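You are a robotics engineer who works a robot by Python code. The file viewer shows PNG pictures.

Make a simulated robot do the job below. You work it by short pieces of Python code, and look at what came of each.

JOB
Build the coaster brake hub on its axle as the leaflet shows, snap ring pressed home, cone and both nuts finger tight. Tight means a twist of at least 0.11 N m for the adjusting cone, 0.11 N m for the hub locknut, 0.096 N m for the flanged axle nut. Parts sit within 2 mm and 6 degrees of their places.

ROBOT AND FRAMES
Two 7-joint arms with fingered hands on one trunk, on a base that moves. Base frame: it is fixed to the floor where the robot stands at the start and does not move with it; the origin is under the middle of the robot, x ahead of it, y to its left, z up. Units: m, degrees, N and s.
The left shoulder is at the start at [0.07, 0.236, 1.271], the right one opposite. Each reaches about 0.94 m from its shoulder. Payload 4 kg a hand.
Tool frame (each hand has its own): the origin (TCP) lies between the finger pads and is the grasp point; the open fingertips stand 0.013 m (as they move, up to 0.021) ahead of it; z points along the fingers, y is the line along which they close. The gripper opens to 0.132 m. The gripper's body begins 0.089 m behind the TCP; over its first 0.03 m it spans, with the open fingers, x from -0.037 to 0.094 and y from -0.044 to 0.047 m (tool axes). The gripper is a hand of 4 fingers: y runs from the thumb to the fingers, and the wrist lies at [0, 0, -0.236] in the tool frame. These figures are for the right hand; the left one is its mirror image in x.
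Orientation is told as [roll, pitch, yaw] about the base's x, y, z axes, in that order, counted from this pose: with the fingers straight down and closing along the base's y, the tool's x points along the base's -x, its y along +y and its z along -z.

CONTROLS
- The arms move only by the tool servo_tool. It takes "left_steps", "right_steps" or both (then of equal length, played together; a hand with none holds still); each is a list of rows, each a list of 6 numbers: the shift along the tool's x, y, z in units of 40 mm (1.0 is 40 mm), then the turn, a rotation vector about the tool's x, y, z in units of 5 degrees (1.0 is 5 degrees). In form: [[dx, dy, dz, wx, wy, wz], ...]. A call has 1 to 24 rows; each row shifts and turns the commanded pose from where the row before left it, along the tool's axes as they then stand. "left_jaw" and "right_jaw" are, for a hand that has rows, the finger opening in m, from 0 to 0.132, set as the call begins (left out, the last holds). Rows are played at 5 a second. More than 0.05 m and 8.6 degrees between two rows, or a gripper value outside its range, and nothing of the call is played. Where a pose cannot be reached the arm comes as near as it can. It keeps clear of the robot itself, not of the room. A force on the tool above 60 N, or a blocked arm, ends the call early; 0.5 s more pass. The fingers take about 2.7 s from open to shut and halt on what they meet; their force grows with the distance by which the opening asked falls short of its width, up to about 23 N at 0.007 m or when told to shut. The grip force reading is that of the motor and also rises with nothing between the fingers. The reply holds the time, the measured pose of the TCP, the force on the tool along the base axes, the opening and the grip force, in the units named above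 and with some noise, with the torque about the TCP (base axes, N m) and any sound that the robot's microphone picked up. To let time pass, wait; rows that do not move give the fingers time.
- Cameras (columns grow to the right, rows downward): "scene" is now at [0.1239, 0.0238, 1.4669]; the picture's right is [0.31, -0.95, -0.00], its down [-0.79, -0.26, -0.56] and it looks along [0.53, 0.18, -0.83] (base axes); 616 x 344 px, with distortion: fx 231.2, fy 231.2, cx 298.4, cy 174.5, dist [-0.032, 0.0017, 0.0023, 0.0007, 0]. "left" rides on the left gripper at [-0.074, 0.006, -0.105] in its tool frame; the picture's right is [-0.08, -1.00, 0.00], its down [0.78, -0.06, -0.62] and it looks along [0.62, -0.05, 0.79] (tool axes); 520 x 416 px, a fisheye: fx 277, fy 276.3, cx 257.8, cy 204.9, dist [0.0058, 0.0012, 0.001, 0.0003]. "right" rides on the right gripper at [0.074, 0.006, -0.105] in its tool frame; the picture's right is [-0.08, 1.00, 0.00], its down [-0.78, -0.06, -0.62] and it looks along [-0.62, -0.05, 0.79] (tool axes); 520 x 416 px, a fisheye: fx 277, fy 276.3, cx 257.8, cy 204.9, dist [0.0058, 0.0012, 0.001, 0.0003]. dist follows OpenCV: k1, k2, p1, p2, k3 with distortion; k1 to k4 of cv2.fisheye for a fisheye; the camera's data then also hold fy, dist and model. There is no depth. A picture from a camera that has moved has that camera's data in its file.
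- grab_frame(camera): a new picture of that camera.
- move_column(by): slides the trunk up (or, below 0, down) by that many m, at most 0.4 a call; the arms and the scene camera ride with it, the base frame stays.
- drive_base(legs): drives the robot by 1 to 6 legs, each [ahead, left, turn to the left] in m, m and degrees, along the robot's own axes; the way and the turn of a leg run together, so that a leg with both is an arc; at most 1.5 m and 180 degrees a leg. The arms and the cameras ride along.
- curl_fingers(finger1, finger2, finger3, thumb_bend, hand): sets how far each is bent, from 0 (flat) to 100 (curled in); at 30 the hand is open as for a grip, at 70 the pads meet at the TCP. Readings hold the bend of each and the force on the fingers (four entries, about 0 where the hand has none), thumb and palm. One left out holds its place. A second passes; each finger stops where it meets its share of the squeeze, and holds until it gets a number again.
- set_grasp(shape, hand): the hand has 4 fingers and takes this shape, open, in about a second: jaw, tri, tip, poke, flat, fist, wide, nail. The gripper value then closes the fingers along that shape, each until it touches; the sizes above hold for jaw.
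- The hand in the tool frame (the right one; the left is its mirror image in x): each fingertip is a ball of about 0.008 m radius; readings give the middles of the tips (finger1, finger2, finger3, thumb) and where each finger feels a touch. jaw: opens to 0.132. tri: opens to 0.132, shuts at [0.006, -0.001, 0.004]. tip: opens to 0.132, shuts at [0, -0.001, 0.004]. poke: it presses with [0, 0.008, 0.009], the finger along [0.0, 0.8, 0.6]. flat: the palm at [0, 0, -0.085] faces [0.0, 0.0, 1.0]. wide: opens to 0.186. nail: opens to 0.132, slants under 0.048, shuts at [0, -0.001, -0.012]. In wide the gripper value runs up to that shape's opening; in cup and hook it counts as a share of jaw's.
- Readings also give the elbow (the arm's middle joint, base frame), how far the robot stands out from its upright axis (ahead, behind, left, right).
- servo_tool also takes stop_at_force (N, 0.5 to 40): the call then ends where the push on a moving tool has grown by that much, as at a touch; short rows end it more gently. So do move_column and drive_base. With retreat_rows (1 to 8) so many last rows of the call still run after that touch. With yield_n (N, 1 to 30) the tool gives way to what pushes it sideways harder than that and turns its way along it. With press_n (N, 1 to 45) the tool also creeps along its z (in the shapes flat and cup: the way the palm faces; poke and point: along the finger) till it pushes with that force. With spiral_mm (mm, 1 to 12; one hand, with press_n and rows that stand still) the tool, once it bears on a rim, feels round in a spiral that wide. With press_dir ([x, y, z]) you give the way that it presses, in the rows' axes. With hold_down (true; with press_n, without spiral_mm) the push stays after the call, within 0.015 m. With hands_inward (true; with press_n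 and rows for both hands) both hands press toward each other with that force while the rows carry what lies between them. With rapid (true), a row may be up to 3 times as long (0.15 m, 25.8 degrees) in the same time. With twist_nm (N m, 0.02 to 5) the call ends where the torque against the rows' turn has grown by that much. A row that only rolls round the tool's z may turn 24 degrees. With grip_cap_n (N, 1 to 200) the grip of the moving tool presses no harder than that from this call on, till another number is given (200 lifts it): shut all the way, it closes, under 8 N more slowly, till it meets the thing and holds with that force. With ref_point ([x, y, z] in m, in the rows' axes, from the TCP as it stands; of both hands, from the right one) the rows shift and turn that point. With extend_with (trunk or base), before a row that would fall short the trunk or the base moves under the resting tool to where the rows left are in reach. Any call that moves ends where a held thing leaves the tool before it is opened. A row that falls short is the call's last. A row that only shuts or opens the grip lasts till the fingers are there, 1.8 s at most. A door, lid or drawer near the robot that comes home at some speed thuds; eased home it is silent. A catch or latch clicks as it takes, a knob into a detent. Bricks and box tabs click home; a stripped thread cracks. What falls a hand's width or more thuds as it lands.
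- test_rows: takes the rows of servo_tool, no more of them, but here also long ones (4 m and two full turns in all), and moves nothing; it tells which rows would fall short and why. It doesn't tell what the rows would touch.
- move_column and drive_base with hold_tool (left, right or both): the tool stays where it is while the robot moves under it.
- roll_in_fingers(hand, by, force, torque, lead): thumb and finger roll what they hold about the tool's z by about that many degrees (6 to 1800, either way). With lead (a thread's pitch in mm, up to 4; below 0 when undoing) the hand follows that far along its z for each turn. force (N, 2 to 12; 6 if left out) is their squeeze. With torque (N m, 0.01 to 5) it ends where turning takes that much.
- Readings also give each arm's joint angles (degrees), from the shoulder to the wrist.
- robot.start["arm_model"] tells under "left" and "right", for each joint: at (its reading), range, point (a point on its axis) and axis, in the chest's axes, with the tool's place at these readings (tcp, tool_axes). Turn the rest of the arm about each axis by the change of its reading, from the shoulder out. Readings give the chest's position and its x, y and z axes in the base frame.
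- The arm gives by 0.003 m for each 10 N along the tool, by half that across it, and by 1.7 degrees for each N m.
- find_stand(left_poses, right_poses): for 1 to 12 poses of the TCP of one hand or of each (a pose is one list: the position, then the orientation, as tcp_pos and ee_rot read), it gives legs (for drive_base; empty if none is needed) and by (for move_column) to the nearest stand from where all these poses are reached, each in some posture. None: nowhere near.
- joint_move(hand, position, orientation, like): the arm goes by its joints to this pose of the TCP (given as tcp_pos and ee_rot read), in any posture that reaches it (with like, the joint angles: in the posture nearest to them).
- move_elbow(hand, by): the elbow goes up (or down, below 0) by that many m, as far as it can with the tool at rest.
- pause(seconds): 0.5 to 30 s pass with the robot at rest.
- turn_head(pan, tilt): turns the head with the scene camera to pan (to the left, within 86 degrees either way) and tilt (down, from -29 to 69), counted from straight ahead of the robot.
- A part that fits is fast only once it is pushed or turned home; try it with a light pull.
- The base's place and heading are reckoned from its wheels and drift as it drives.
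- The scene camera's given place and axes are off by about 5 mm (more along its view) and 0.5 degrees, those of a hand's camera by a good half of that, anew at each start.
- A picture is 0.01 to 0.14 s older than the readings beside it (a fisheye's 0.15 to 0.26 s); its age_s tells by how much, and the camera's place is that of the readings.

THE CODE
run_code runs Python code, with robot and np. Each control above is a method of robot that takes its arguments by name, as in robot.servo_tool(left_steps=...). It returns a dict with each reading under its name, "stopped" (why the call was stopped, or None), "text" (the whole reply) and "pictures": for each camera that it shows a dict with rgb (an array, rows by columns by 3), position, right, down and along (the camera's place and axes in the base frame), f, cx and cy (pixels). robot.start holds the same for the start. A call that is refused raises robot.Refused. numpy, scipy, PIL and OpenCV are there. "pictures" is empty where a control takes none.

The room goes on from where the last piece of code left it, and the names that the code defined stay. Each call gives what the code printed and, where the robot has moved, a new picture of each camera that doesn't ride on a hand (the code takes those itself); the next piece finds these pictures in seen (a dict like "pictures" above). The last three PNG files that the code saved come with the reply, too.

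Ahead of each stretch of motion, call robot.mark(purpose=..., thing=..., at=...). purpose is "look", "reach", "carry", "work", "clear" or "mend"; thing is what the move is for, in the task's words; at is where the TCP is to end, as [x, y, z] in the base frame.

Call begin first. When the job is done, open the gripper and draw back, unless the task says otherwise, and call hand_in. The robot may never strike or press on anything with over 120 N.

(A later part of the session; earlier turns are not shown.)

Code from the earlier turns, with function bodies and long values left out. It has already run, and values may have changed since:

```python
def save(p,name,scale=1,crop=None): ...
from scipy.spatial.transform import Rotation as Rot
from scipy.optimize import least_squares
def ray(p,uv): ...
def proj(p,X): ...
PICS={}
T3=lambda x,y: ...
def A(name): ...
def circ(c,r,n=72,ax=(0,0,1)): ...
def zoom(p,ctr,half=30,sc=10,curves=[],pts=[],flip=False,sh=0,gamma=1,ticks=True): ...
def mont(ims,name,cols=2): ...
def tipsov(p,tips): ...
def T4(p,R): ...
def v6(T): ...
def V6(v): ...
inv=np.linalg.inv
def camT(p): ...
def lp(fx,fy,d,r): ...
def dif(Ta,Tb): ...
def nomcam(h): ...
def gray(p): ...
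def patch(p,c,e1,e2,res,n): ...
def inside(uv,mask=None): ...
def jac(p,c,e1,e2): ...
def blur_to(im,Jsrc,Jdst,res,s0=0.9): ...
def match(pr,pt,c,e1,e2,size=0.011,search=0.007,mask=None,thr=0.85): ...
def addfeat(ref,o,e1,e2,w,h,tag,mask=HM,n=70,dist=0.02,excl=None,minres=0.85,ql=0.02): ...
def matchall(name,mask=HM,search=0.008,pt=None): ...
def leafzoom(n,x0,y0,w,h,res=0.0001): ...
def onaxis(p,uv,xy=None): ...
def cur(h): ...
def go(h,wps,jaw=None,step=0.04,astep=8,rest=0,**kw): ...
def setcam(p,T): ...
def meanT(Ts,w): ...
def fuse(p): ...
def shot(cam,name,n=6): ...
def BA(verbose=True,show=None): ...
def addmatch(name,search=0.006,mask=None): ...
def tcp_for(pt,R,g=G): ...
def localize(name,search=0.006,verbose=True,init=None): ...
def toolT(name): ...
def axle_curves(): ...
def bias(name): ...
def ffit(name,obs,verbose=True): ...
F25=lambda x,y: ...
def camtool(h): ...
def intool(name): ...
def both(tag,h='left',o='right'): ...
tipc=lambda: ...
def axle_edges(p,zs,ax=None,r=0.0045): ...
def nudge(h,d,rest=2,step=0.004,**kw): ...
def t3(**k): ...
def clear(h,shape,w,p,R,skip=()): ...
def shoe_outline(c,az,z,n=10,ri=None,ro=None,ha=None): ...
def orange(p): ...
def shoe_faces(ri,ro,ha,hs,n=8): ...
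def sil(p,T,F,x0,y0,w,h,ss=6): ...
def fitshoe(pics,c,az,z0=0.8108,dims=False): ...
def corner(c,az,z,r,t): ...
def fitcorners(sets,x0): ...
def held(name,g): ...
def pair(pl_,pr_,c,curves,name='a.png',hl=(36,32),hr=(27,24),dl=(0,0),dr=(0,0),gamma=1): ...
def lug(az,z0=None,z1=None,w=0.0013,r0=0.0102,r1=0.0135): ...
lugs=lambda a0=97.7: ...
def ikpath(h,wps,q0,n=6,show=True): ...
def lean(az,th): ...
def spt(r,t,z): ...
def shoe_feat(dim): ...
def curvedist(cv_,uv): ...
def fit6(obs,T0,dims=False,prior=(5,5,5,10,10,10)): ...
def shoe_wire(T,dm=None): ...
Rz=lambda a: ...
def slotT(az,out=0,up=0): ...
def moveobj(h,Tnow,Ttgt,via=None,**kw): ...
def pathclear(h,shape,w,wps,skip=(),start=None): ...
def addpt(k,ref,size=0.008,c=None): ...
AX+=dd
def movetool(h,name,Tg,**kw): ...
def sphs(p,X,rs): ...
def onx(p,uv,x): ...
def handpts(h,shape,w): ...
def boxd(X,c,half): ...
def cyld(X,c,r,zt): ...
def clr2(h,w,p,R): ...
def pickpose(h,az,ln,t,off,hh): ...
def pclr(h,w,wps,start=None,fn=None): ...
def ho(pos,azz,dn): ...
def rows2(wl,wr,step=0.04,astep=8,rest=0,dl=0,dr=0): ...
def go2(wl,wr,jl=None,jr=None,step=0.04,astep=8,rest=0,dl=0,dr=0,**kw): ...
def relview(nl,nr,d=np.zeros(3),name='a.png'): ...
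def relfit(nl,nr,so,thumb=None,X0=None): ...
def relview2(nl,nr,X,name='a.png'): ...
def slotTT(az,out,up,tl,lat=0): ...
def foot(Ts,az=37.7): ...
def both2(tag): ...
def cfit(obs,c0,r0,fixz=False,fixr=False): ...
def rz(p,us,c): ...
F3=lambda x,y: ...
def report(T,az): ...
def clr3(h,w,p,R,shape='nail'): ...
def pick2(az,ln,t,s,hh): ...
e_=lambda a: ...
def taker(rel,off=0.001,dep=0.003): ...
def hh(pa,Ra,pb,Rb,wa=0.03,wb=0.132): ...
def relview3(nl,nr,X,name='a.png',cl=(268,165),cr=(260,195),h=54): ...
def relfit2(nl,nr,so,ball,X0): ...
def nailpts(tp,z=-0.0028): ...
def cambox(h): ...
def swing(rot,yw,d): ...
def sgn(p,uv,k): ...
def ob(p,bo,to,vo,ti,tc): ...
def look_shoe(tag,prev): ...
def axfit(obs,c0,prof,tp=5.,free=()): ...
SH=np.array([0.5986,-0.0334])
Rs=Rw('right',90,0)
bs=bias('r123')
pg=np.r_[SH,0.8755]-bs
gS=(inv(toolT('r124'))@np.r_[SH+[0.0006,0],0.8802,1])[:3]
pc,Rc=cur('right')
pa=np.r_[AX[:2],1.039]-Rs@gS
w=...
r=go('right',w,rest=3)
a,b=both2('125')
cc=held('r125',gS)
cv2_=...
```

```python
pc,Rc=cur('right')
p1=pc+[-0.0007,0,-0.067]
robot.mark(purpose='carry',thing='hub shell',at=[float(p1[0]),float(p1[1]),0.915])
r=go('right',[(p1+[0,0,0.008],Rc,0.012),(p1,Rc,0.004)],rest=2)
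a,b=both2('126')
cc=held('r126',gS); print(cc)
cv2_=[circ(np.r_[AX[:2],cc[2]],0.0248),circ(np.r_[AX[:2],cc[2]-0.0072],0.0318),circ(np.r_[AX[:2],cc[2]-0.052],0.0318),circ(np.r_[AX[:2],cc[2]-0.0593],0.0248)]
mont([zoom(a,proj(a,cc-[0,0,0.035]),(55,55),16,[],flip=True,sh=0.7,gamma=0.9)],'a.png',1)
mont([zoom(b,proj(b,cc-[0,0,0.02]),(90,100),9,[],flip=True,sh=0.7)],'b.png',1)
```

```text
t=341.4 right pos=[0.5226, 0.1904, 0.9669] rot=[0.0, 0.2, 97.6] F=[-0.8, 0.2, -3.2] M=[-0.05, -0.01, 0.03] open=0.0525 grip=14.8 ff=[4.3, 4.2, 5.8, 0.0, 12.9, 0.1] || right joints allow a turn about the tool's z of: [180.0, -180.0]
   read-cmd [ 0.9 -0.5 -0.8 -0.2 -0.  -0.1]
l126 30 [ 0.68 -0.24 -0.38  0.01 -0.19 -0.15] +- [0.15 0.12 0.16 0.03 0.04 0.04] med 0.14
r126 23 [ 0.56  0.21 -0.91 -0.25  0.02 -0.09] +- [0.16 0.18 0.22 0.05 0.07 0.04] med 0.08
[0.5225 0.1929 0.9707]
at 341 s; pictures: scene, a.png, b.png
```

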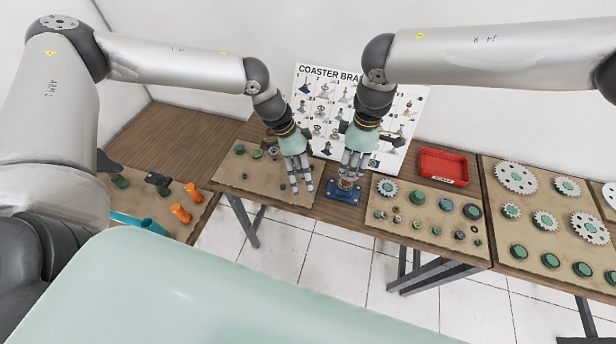

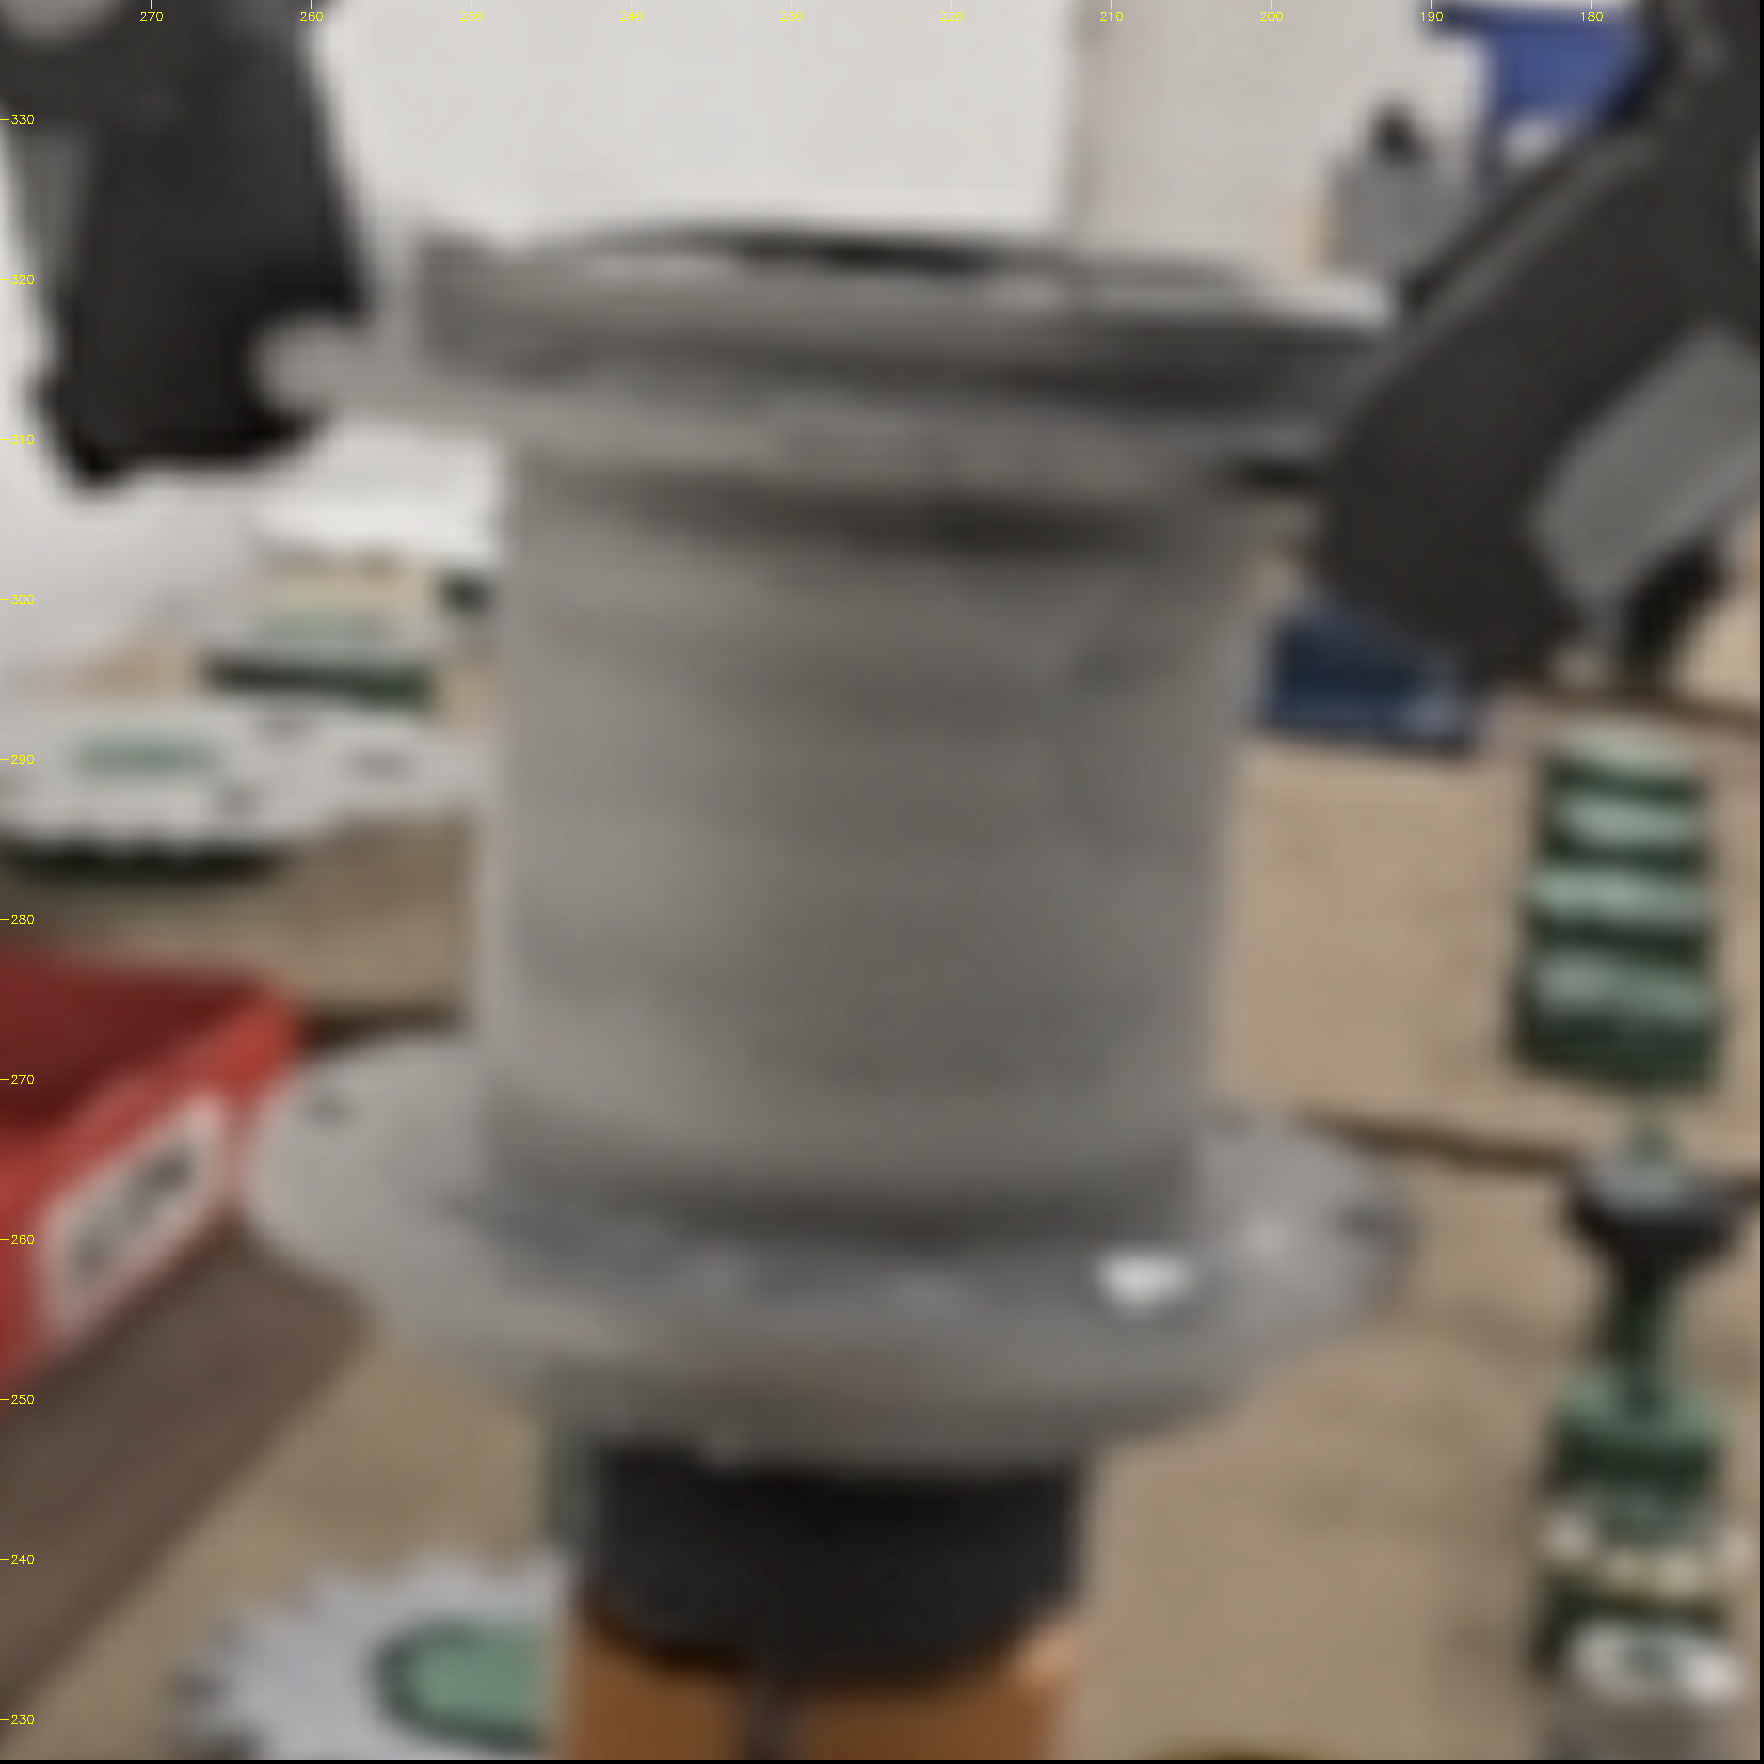

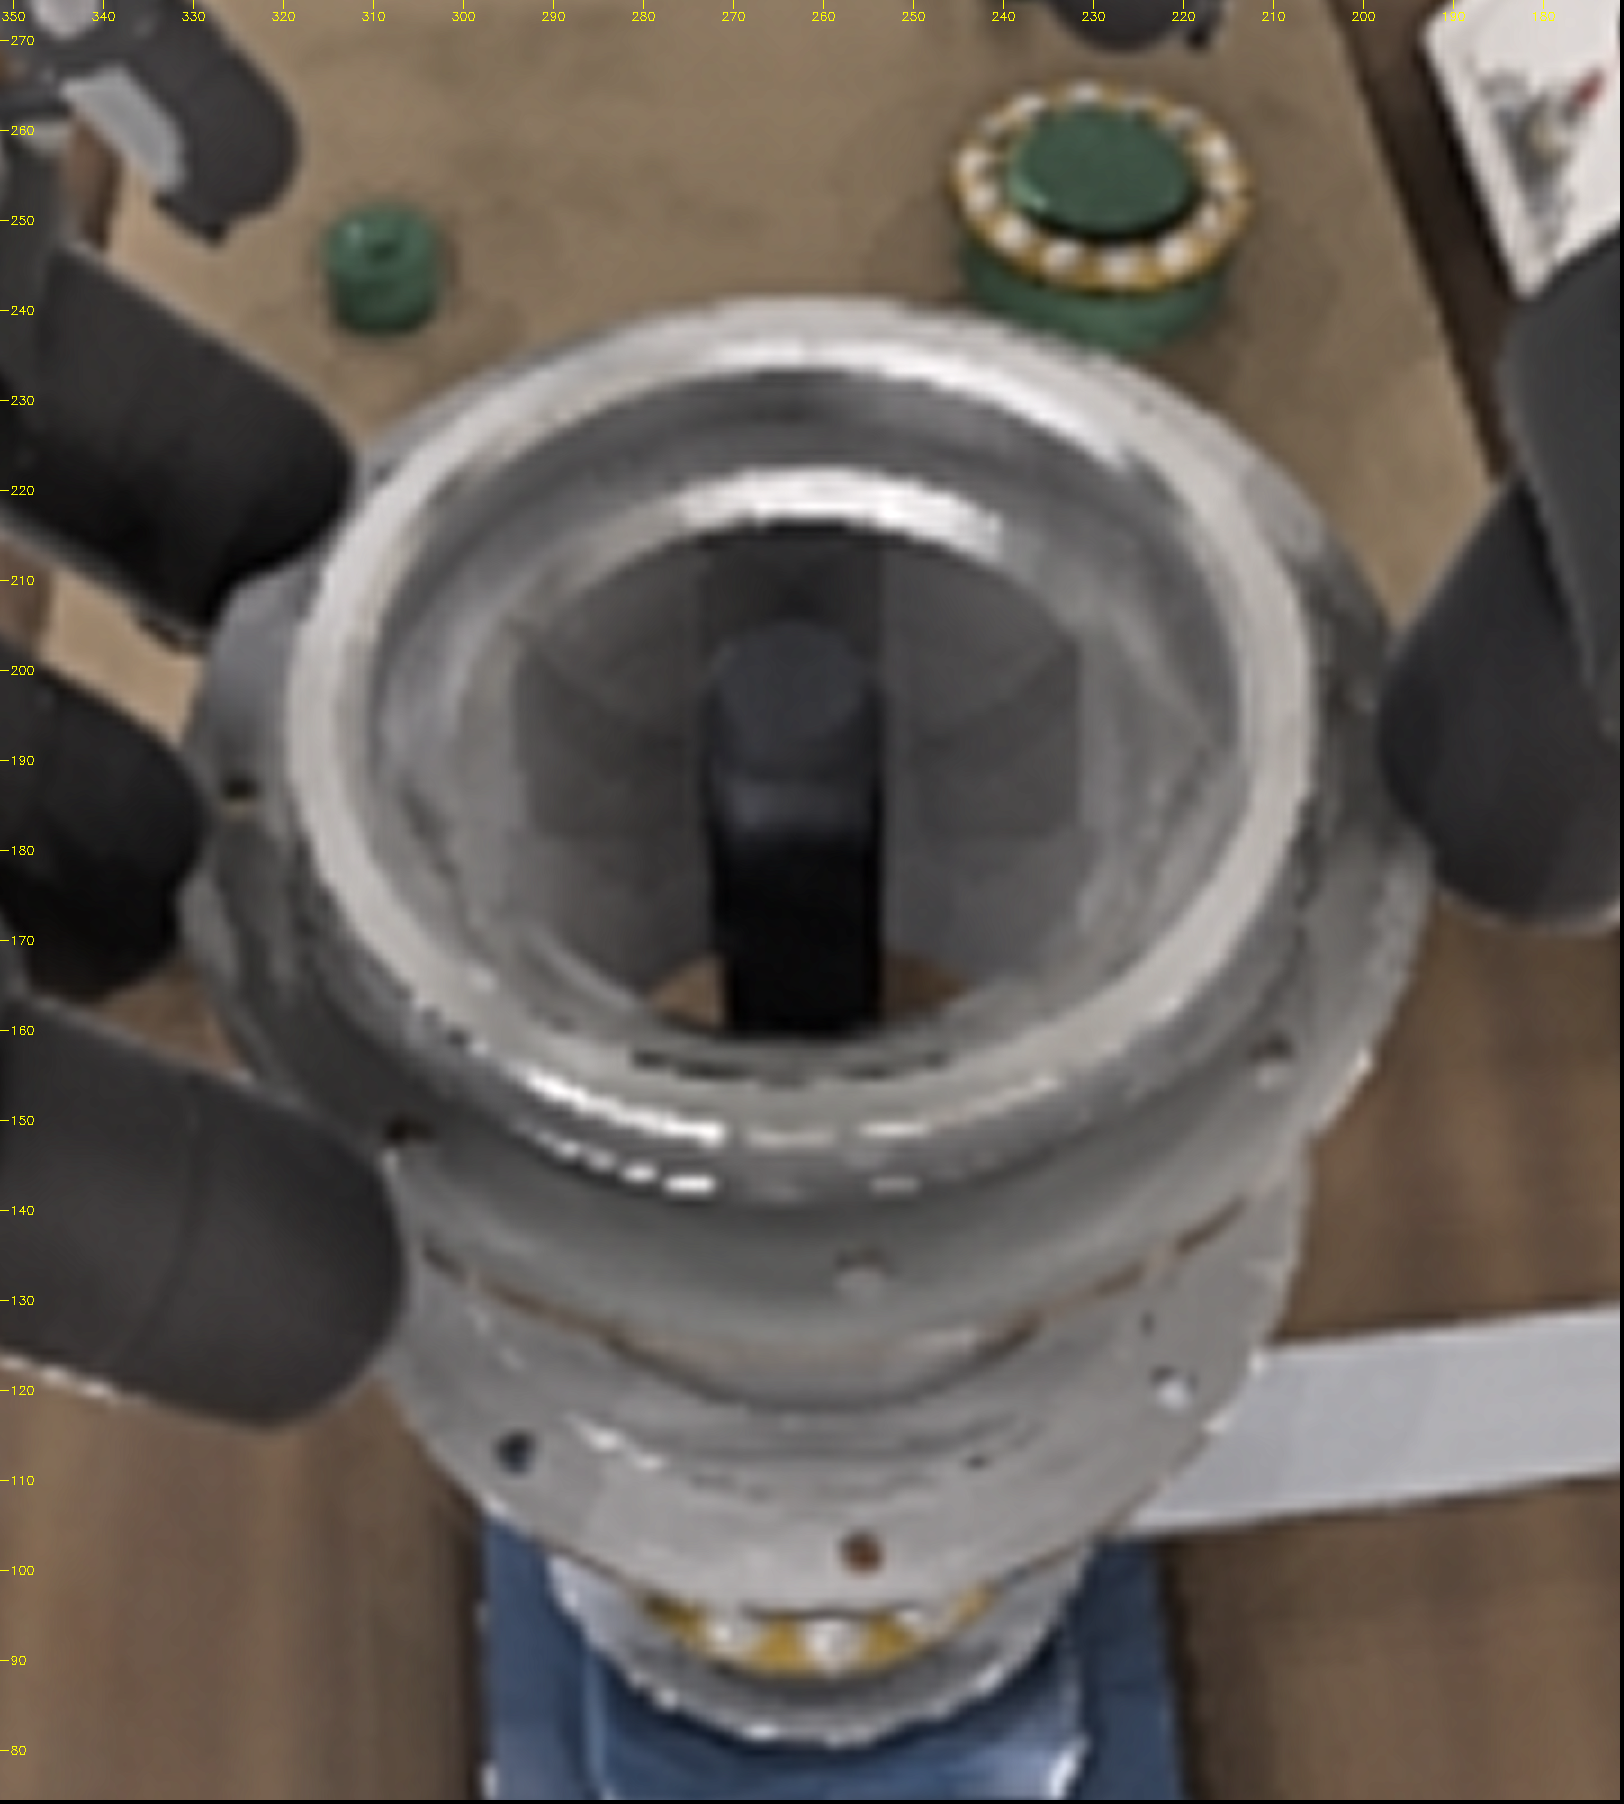

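```python
def axfit(obs,c0,prof,tp=5.,free=(),sil=()):
    """obs: (p,key,[uv]) circle points; sil: (p,key,[uv]) silhouette points of a cylinder with radius prof[key][0]"""
    def mk(x):
        Rr=Rot.from_rotvec(np.radians([x[3],x[4],0])).as_matrix(); ax=Rr[:,2]; cc=np.array(c0)+x[:3]*1e-3; pr={k:list(v) for k,v in prof.items()}
        for i,(k,j) in enumerate(free):
            for kk in k.split(','): pr[kk][j]+=x[5+i]*1e-3
        return cc,ax,pr
    def f(x):
        cc,ax,pr=mk(x); o=[]
        for p,k,us in obs:
            cv_=proj(p,circ(cc+ax*pr[k][1],pr[k][0],240,ax)); cv_=np.r_[cv_,cv_[:1]]; o+=[curvedist(cv_,np.array(u,float))/.4 for u in us]
        for p,k,us in sil:
            for u in us:
                d=ray(p,u); n=np.cross(d,ax); n/=np.linalg.norm(n); o.append((abs((cc-p['position'])@n)-pr[k][0])*277/np.linalg.norm(cc-p['position'])/.4)
        return np.r_[o,x[:3]/10,x[3:5]/tp,x[5:]/2]
    s=least_squares(f,np.zeros(5+len(free)),loss='soft_l1',diff_step=None); n=5+len(free)
    print('axfit',s.x.round(2),'rms',(s.fun[:-n].std()*.4).round(2),'sd',np.sqrt(np.diag(inv(s.jac.T@s.jac))).round(2)); 
    cc,ax,pr=mk(s.x); return cc,ax,{k:[round(float(v),5) for v in w_] for k,w_ in pr.items()}
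def axcv(cc,ax,pr,keys=None): return [circ(cc+np.array(ax)*z,r_,90,ax) for k,(r_,z) in pr.items() if keys is None or k in keys]
pf={'t':(0.0245,0),'i':(0.0212,0),'f':(0.0317,-0.008),'lf':(0.0317,-0.0525),'lm':(0.0317,-0.0513),'b':(0.0245,-0.0593),'bar':(0.0195,-0.03)}
cS,axS,pS=axfit([(b,'t',[(262,241.5),(305,222.5),(319.5,196),(313,172),(290,154),(263,147.3),(235,153),(213,173),(205.5,195),(240,237.5)]),(b,'i',[(262,233.5),(290,225.5),(309.5,205),(213.7,197),(225,221)]),
 (b,'lf',[(295,105.5),(275,97),(258,95),(235,99.5),(215,117),(207,138)]),(b,'f',[(331.5,175),(325,158),(192.3,178),(199,157),(206,216)]),
 (a,'t',[(253.7,322),(225,323.3)]),(a,'f',[(263.3,314.5)]),(a,'lm',[(264.5,264),(191,260.5)]),(a,'b',[(223,245.3),(208,247.7),(240,247)])],cc,pf,free=[('t,b',0),('i',0),('f,lf,lm',0),('f',1),('lf,lm',1),('b',1),('bar',0)],
 sil=[(a,'bar',[(248,305),(250,275),(201.5,300),(204.3,270)])])
print((cS[:2]-AX[:2])*1000,cS[2],axS,pS,'bore mouth',((cS-axS*0.052)[:2]-AX[:2])*1000)
cv2_=axcv(cS,axS,pS)
mont([zoom(a,proj(a,cc-[0,0,0.035]),(55,55),8,cv2_,flip=True,sh=0.7,gamma=0.9),zoom(b,proj(b,cc-[0,0,0.02]),(85,85),6,cv2_+[circ(np.r_[AX[:2],0.9695],0.0043)],flip=True,sh=0.7)],'a.png')
```

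```text
axfit [-0.05  1.49 -1.93 -0.25 -0.46  0.55 -0.    0.38  0.51  1.11  1.46 -0.03] rms 0.6 sd [0.11 0.25 0.29 0.34 0.24 0.17 0.18 0.14 0.51 0.64 0.47 0.2 ]
[0.2547 1.422 ] 0.968752016942639 [-0.0081  0.0043  1.    ] {'t': [0.02505, 0.0], 'i': [0.0212, 0.0], 'f': [0.03208, -0.00749], 'lf': [0.03208, -0.05139], 'lm': [0.03208, -0.05019], 'b': [0.02505, -0.05784], 'bar': [0.01947, -0.03]} bore mouth [0.6744 1.1979]
at 341 s; pictures: none, as the robot has not moved
```

```python
mont([zoom(a,proj(a,cc-[0,0,0.035]),(55,55),8,cv2_+[circ(np.r_[AX[:2],0.9695],0.0043)],flip=True,sh=0.7,gamma=0.9),zoom(b,proj(b,cc-[0,0,0.02]),(78,85),6,cv2_+[circ(np.r_[AX[:2],0.9695],0.0043)],flip=True,sh=0.7)],'a.png')
mont([zoom(b,(263,195),(20,20),22,[circ(np.r_[AX[:2],0.9695],0.0043)],[cS],flip=True,sh=0.7,gamma=0.6),zoom(A('l125'),(223,325),(20,20),22,[circ(np.r_[AX[:2],0.9695],0.0043)],flip=True,sh=0.7)],'b.png')
```

```text
at 341 s; pictures: a.png, b.png
```

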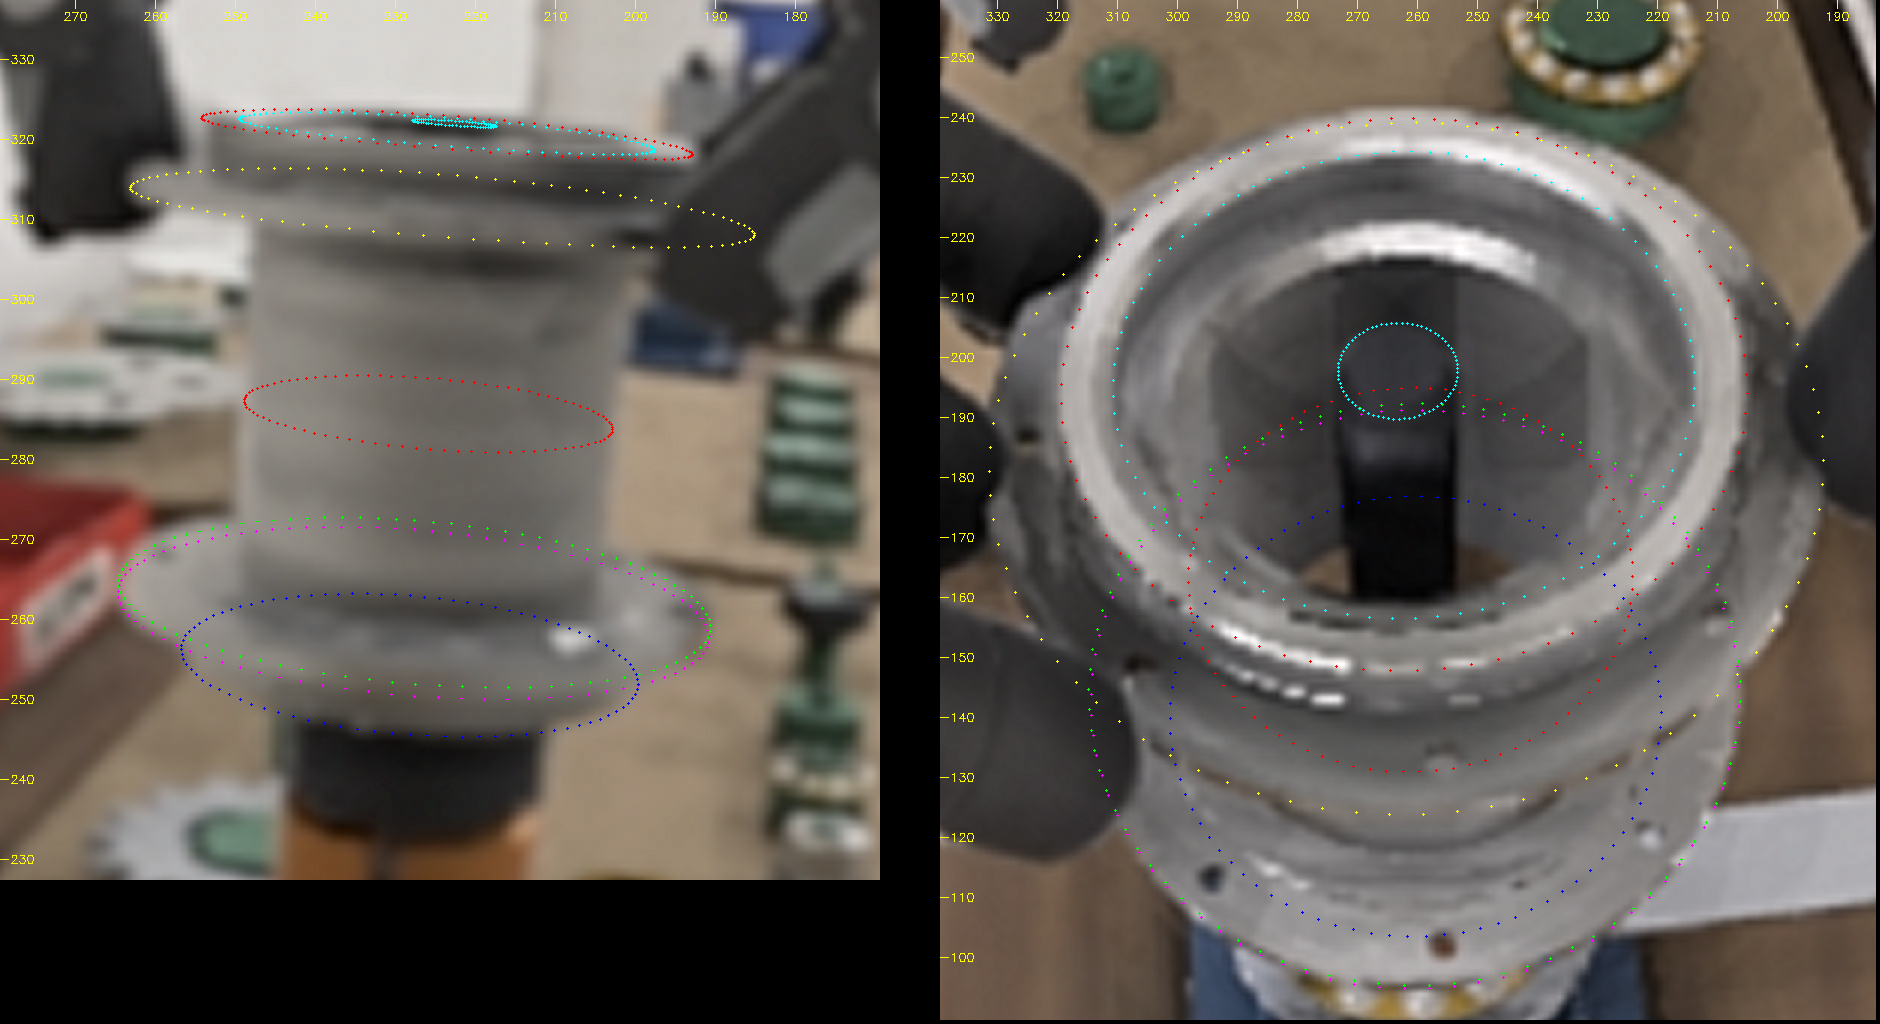

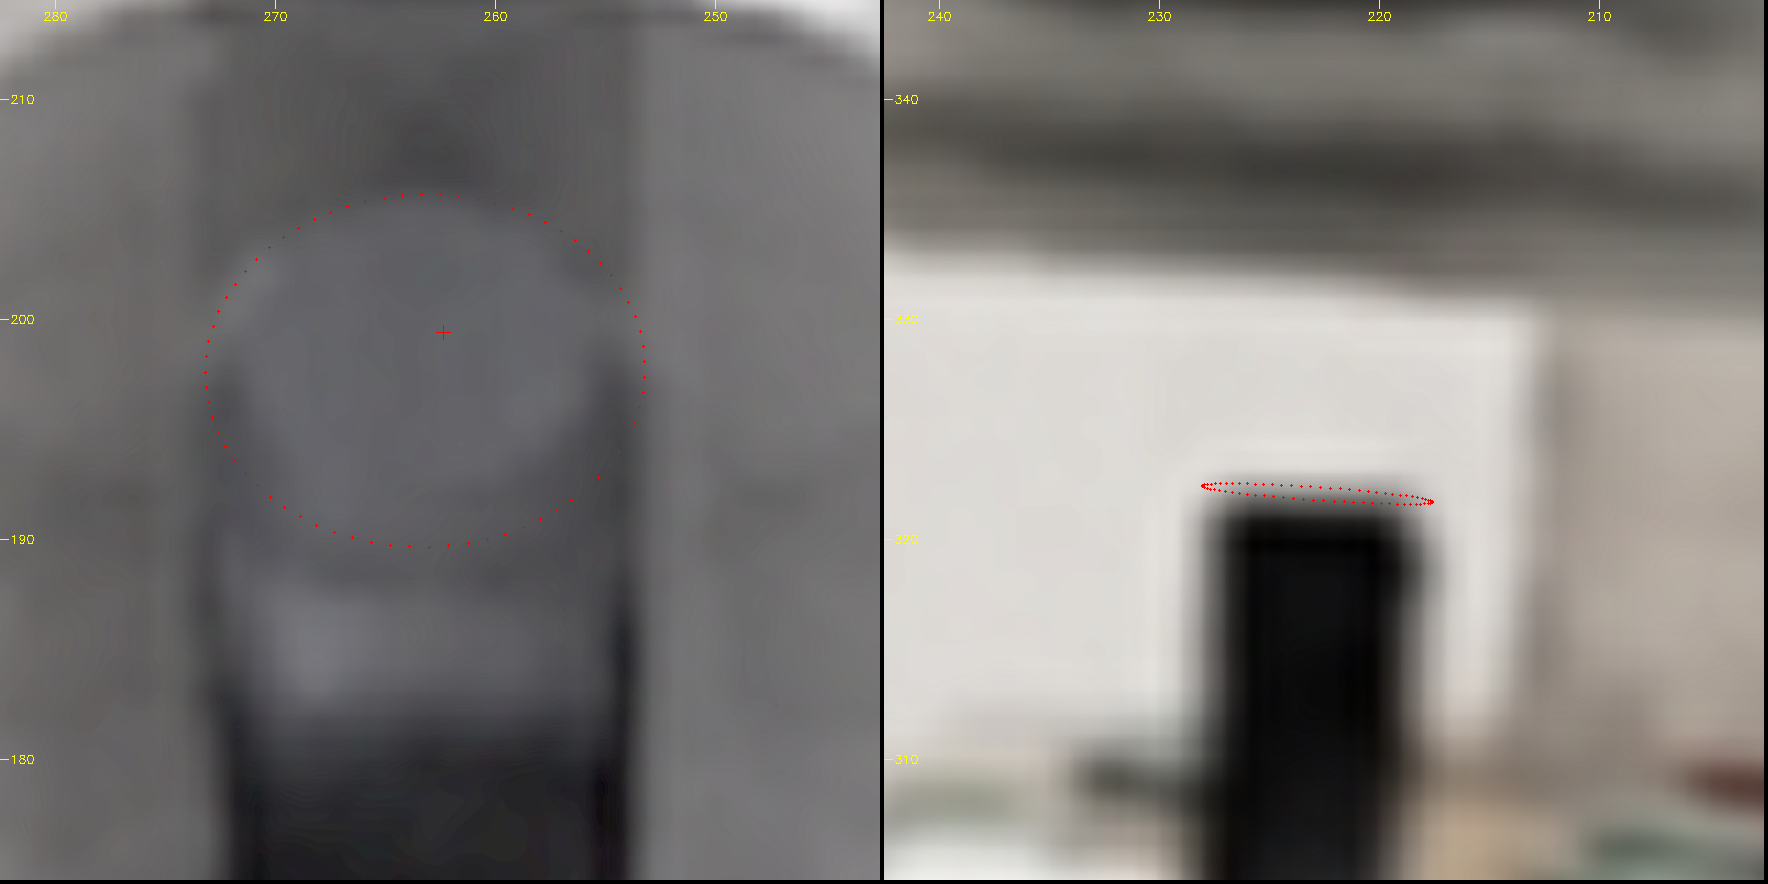

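```python
cS2=cS+[0,-0.0003,0.0004]
Tt=toolT('r126'); gS=(inv(Tt)@np.r_[cS2,1])[:3]; aS=Tt[:3,:3].T@axS; print(gS,aS)
pc,Rc=cur('right')
Rn=Rot.from_rotvec(np.radians([0.15,0.35,0])).as_matrix()@Rc
pn=pc+Rc@gS+np.r_[AX[:2]-cS2[:2],0]-Rn@gS
robot.mark(purpose='carry',thing='hub shell',at=[float(pn[0]),float(pn[1]),0.915])
r=go('right',[(pn+[0,0,-0.003],Rn,0.002),(pn+[0,0,-0.016],Rn,0.002)],rest=2,stop_at_force=2.5)
def shell_chk(tag):
    a,b=both2(tag); Tt=toolT('r'+tag); cc=held('r'+tag,gS); ax=Tt[:3,:3]@aS
    print('top',((cc[:2]-AX[:2])*1000).round(2),cc[2].round(4),'mouth',(((cc-ax*0.052)[:2]-AX[:2])*1000).round(2),ax.round(4))
    cv2_=axcv(cc,ax,pS,('t','f','lm','b'))
    mont([zoom(a,proj(a,cc-[0,0,0.035]),(55,55),8,cv2_+[circ(np.r_[AX[:2],0.9695],0.0043)],flip=True,sh=0.7,gamma=0.9),zoom(b,proj(b,cc-[0,0,0.01]),(78,85),6,cv2_+[circ(np.r_[AX[:2],0.9695],0.0043)],flip=True,sh=0.7)],'a.png')
    return a,b,cc,ax
print(r['right_mean force']); a,b,cc,ax=shell_chk('127')
```

```text
[-0.0033 -0.0002 -0.0028] [ 0.0004  0.0083 -1.    ]
t=344.1 right pos=[0.5218, 0.189, 0.9509] rot=[0.0, 0.2, 97.6] F=[0.0, 0.5, -3.2] M=[-0.08, 0.02, 0.02] open=0.0525 grip=14.1 ff=[4.5, 4.2, 5.9, 0.0, 13.0, 0.0] || right joints allow a turn about the tool's z of: [180.0, -180.0]
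   read-cmd [ 0.4 -0.7 -0.8 -0.3 -0.4 -0.1]
[-0.11, 0.0, -2.65]
l127 30 [ 0.62 -0.31 -0.29  0.01 -0.17 -0.15] +- [0.15 0.12 0.16 0.03 0.04 0.04] med 0.15
r127 23 [ 0.28 -1.13 -0.04 -0.28 -0.13 -0.02] +- [0.14 0.17 0.22 0.05 0.07 0.04] med 0.08
top [-0.53 -1.4 ] 0.9543 mouth [-0.16 -1.57] [-0.0071  0.0034  1.    ]
at 344 s; pictures: scene, a.png
```

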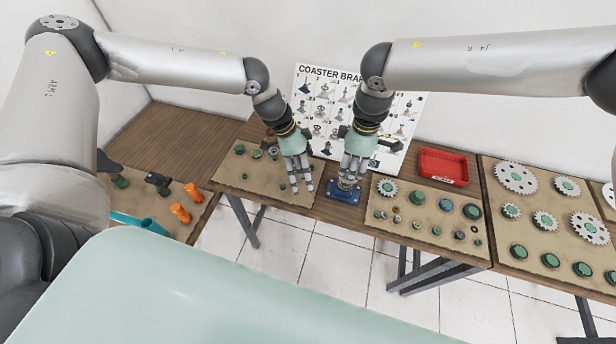

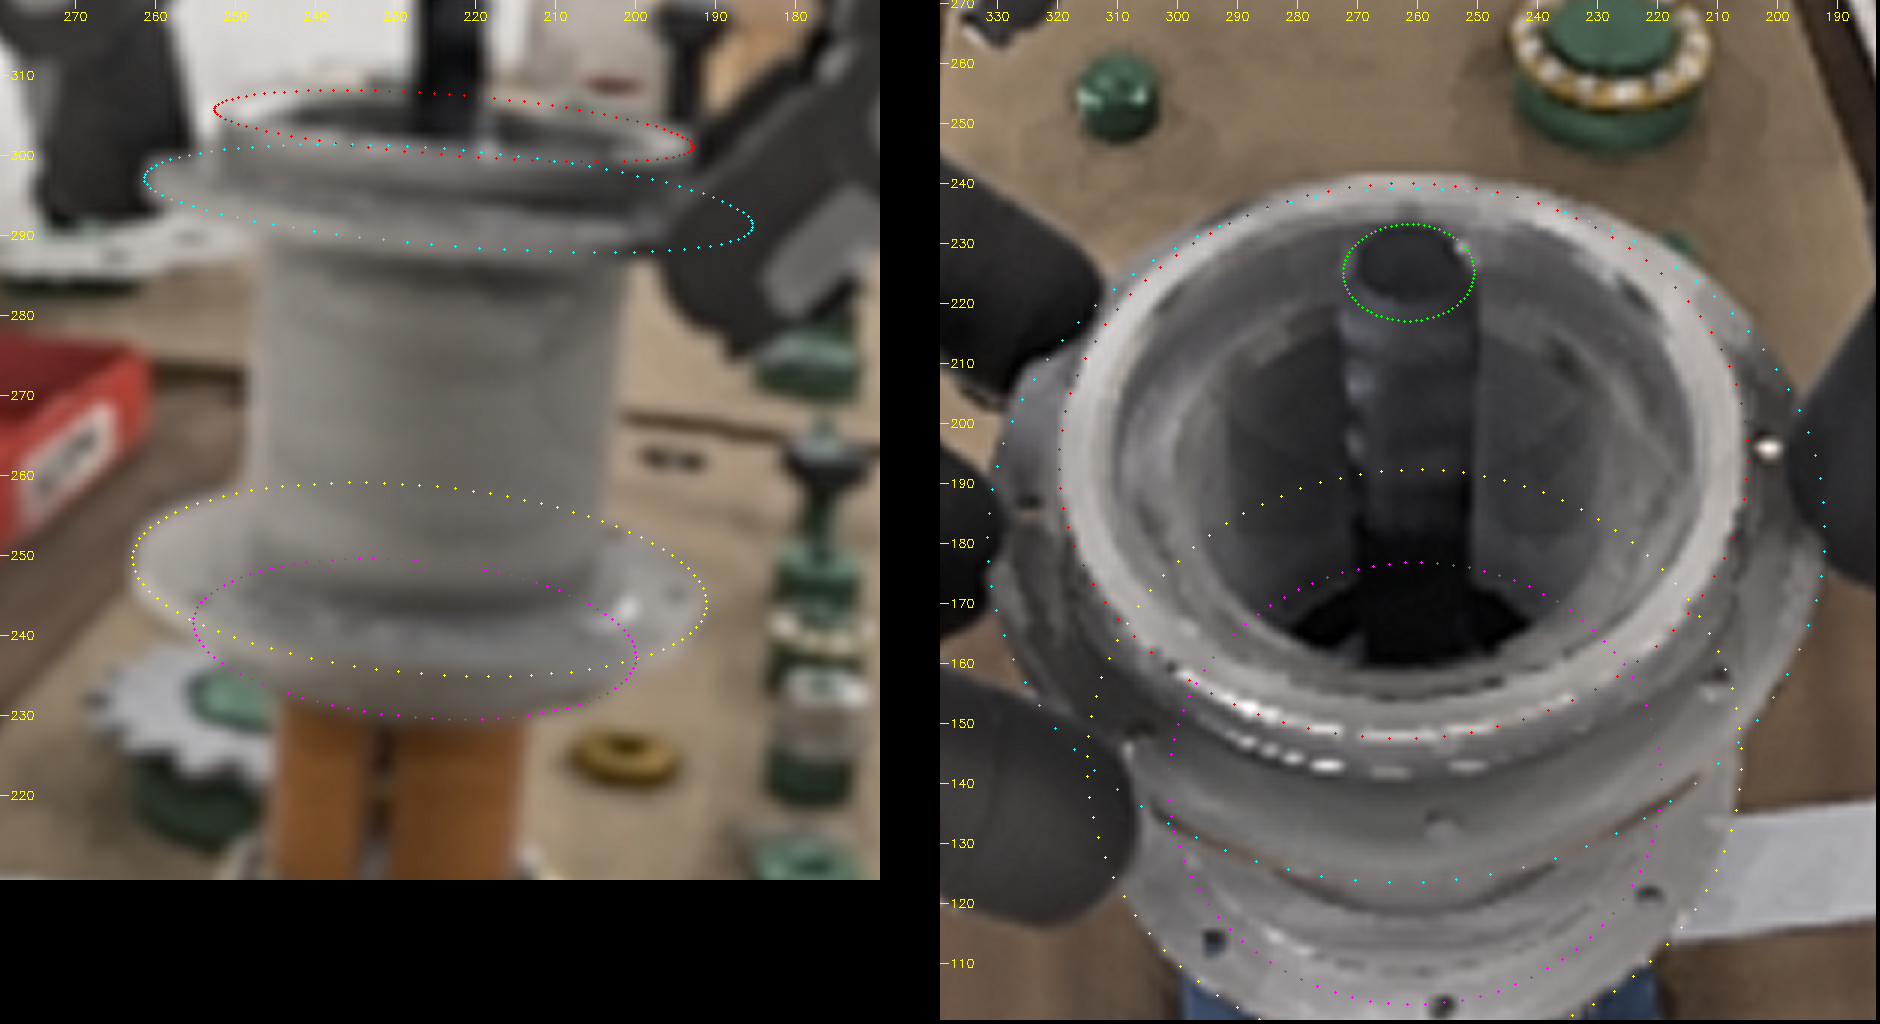

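```python
mont([zoom(a,(223,303),(44,14),20,[],flip=True,sh=0.8,gamma=1.0),zoom(a,(227,243),(44,20),20,[],flip=True,sh=0.8,gamma=1.0)],'a.png',1)
mont([zoom(b,(262,195),(62,54),15,[],flip=True,sh=0.5,gamma=0.8)],'b.png',1)
```

```text
at 344 s; pictures: a.png, b.png
```

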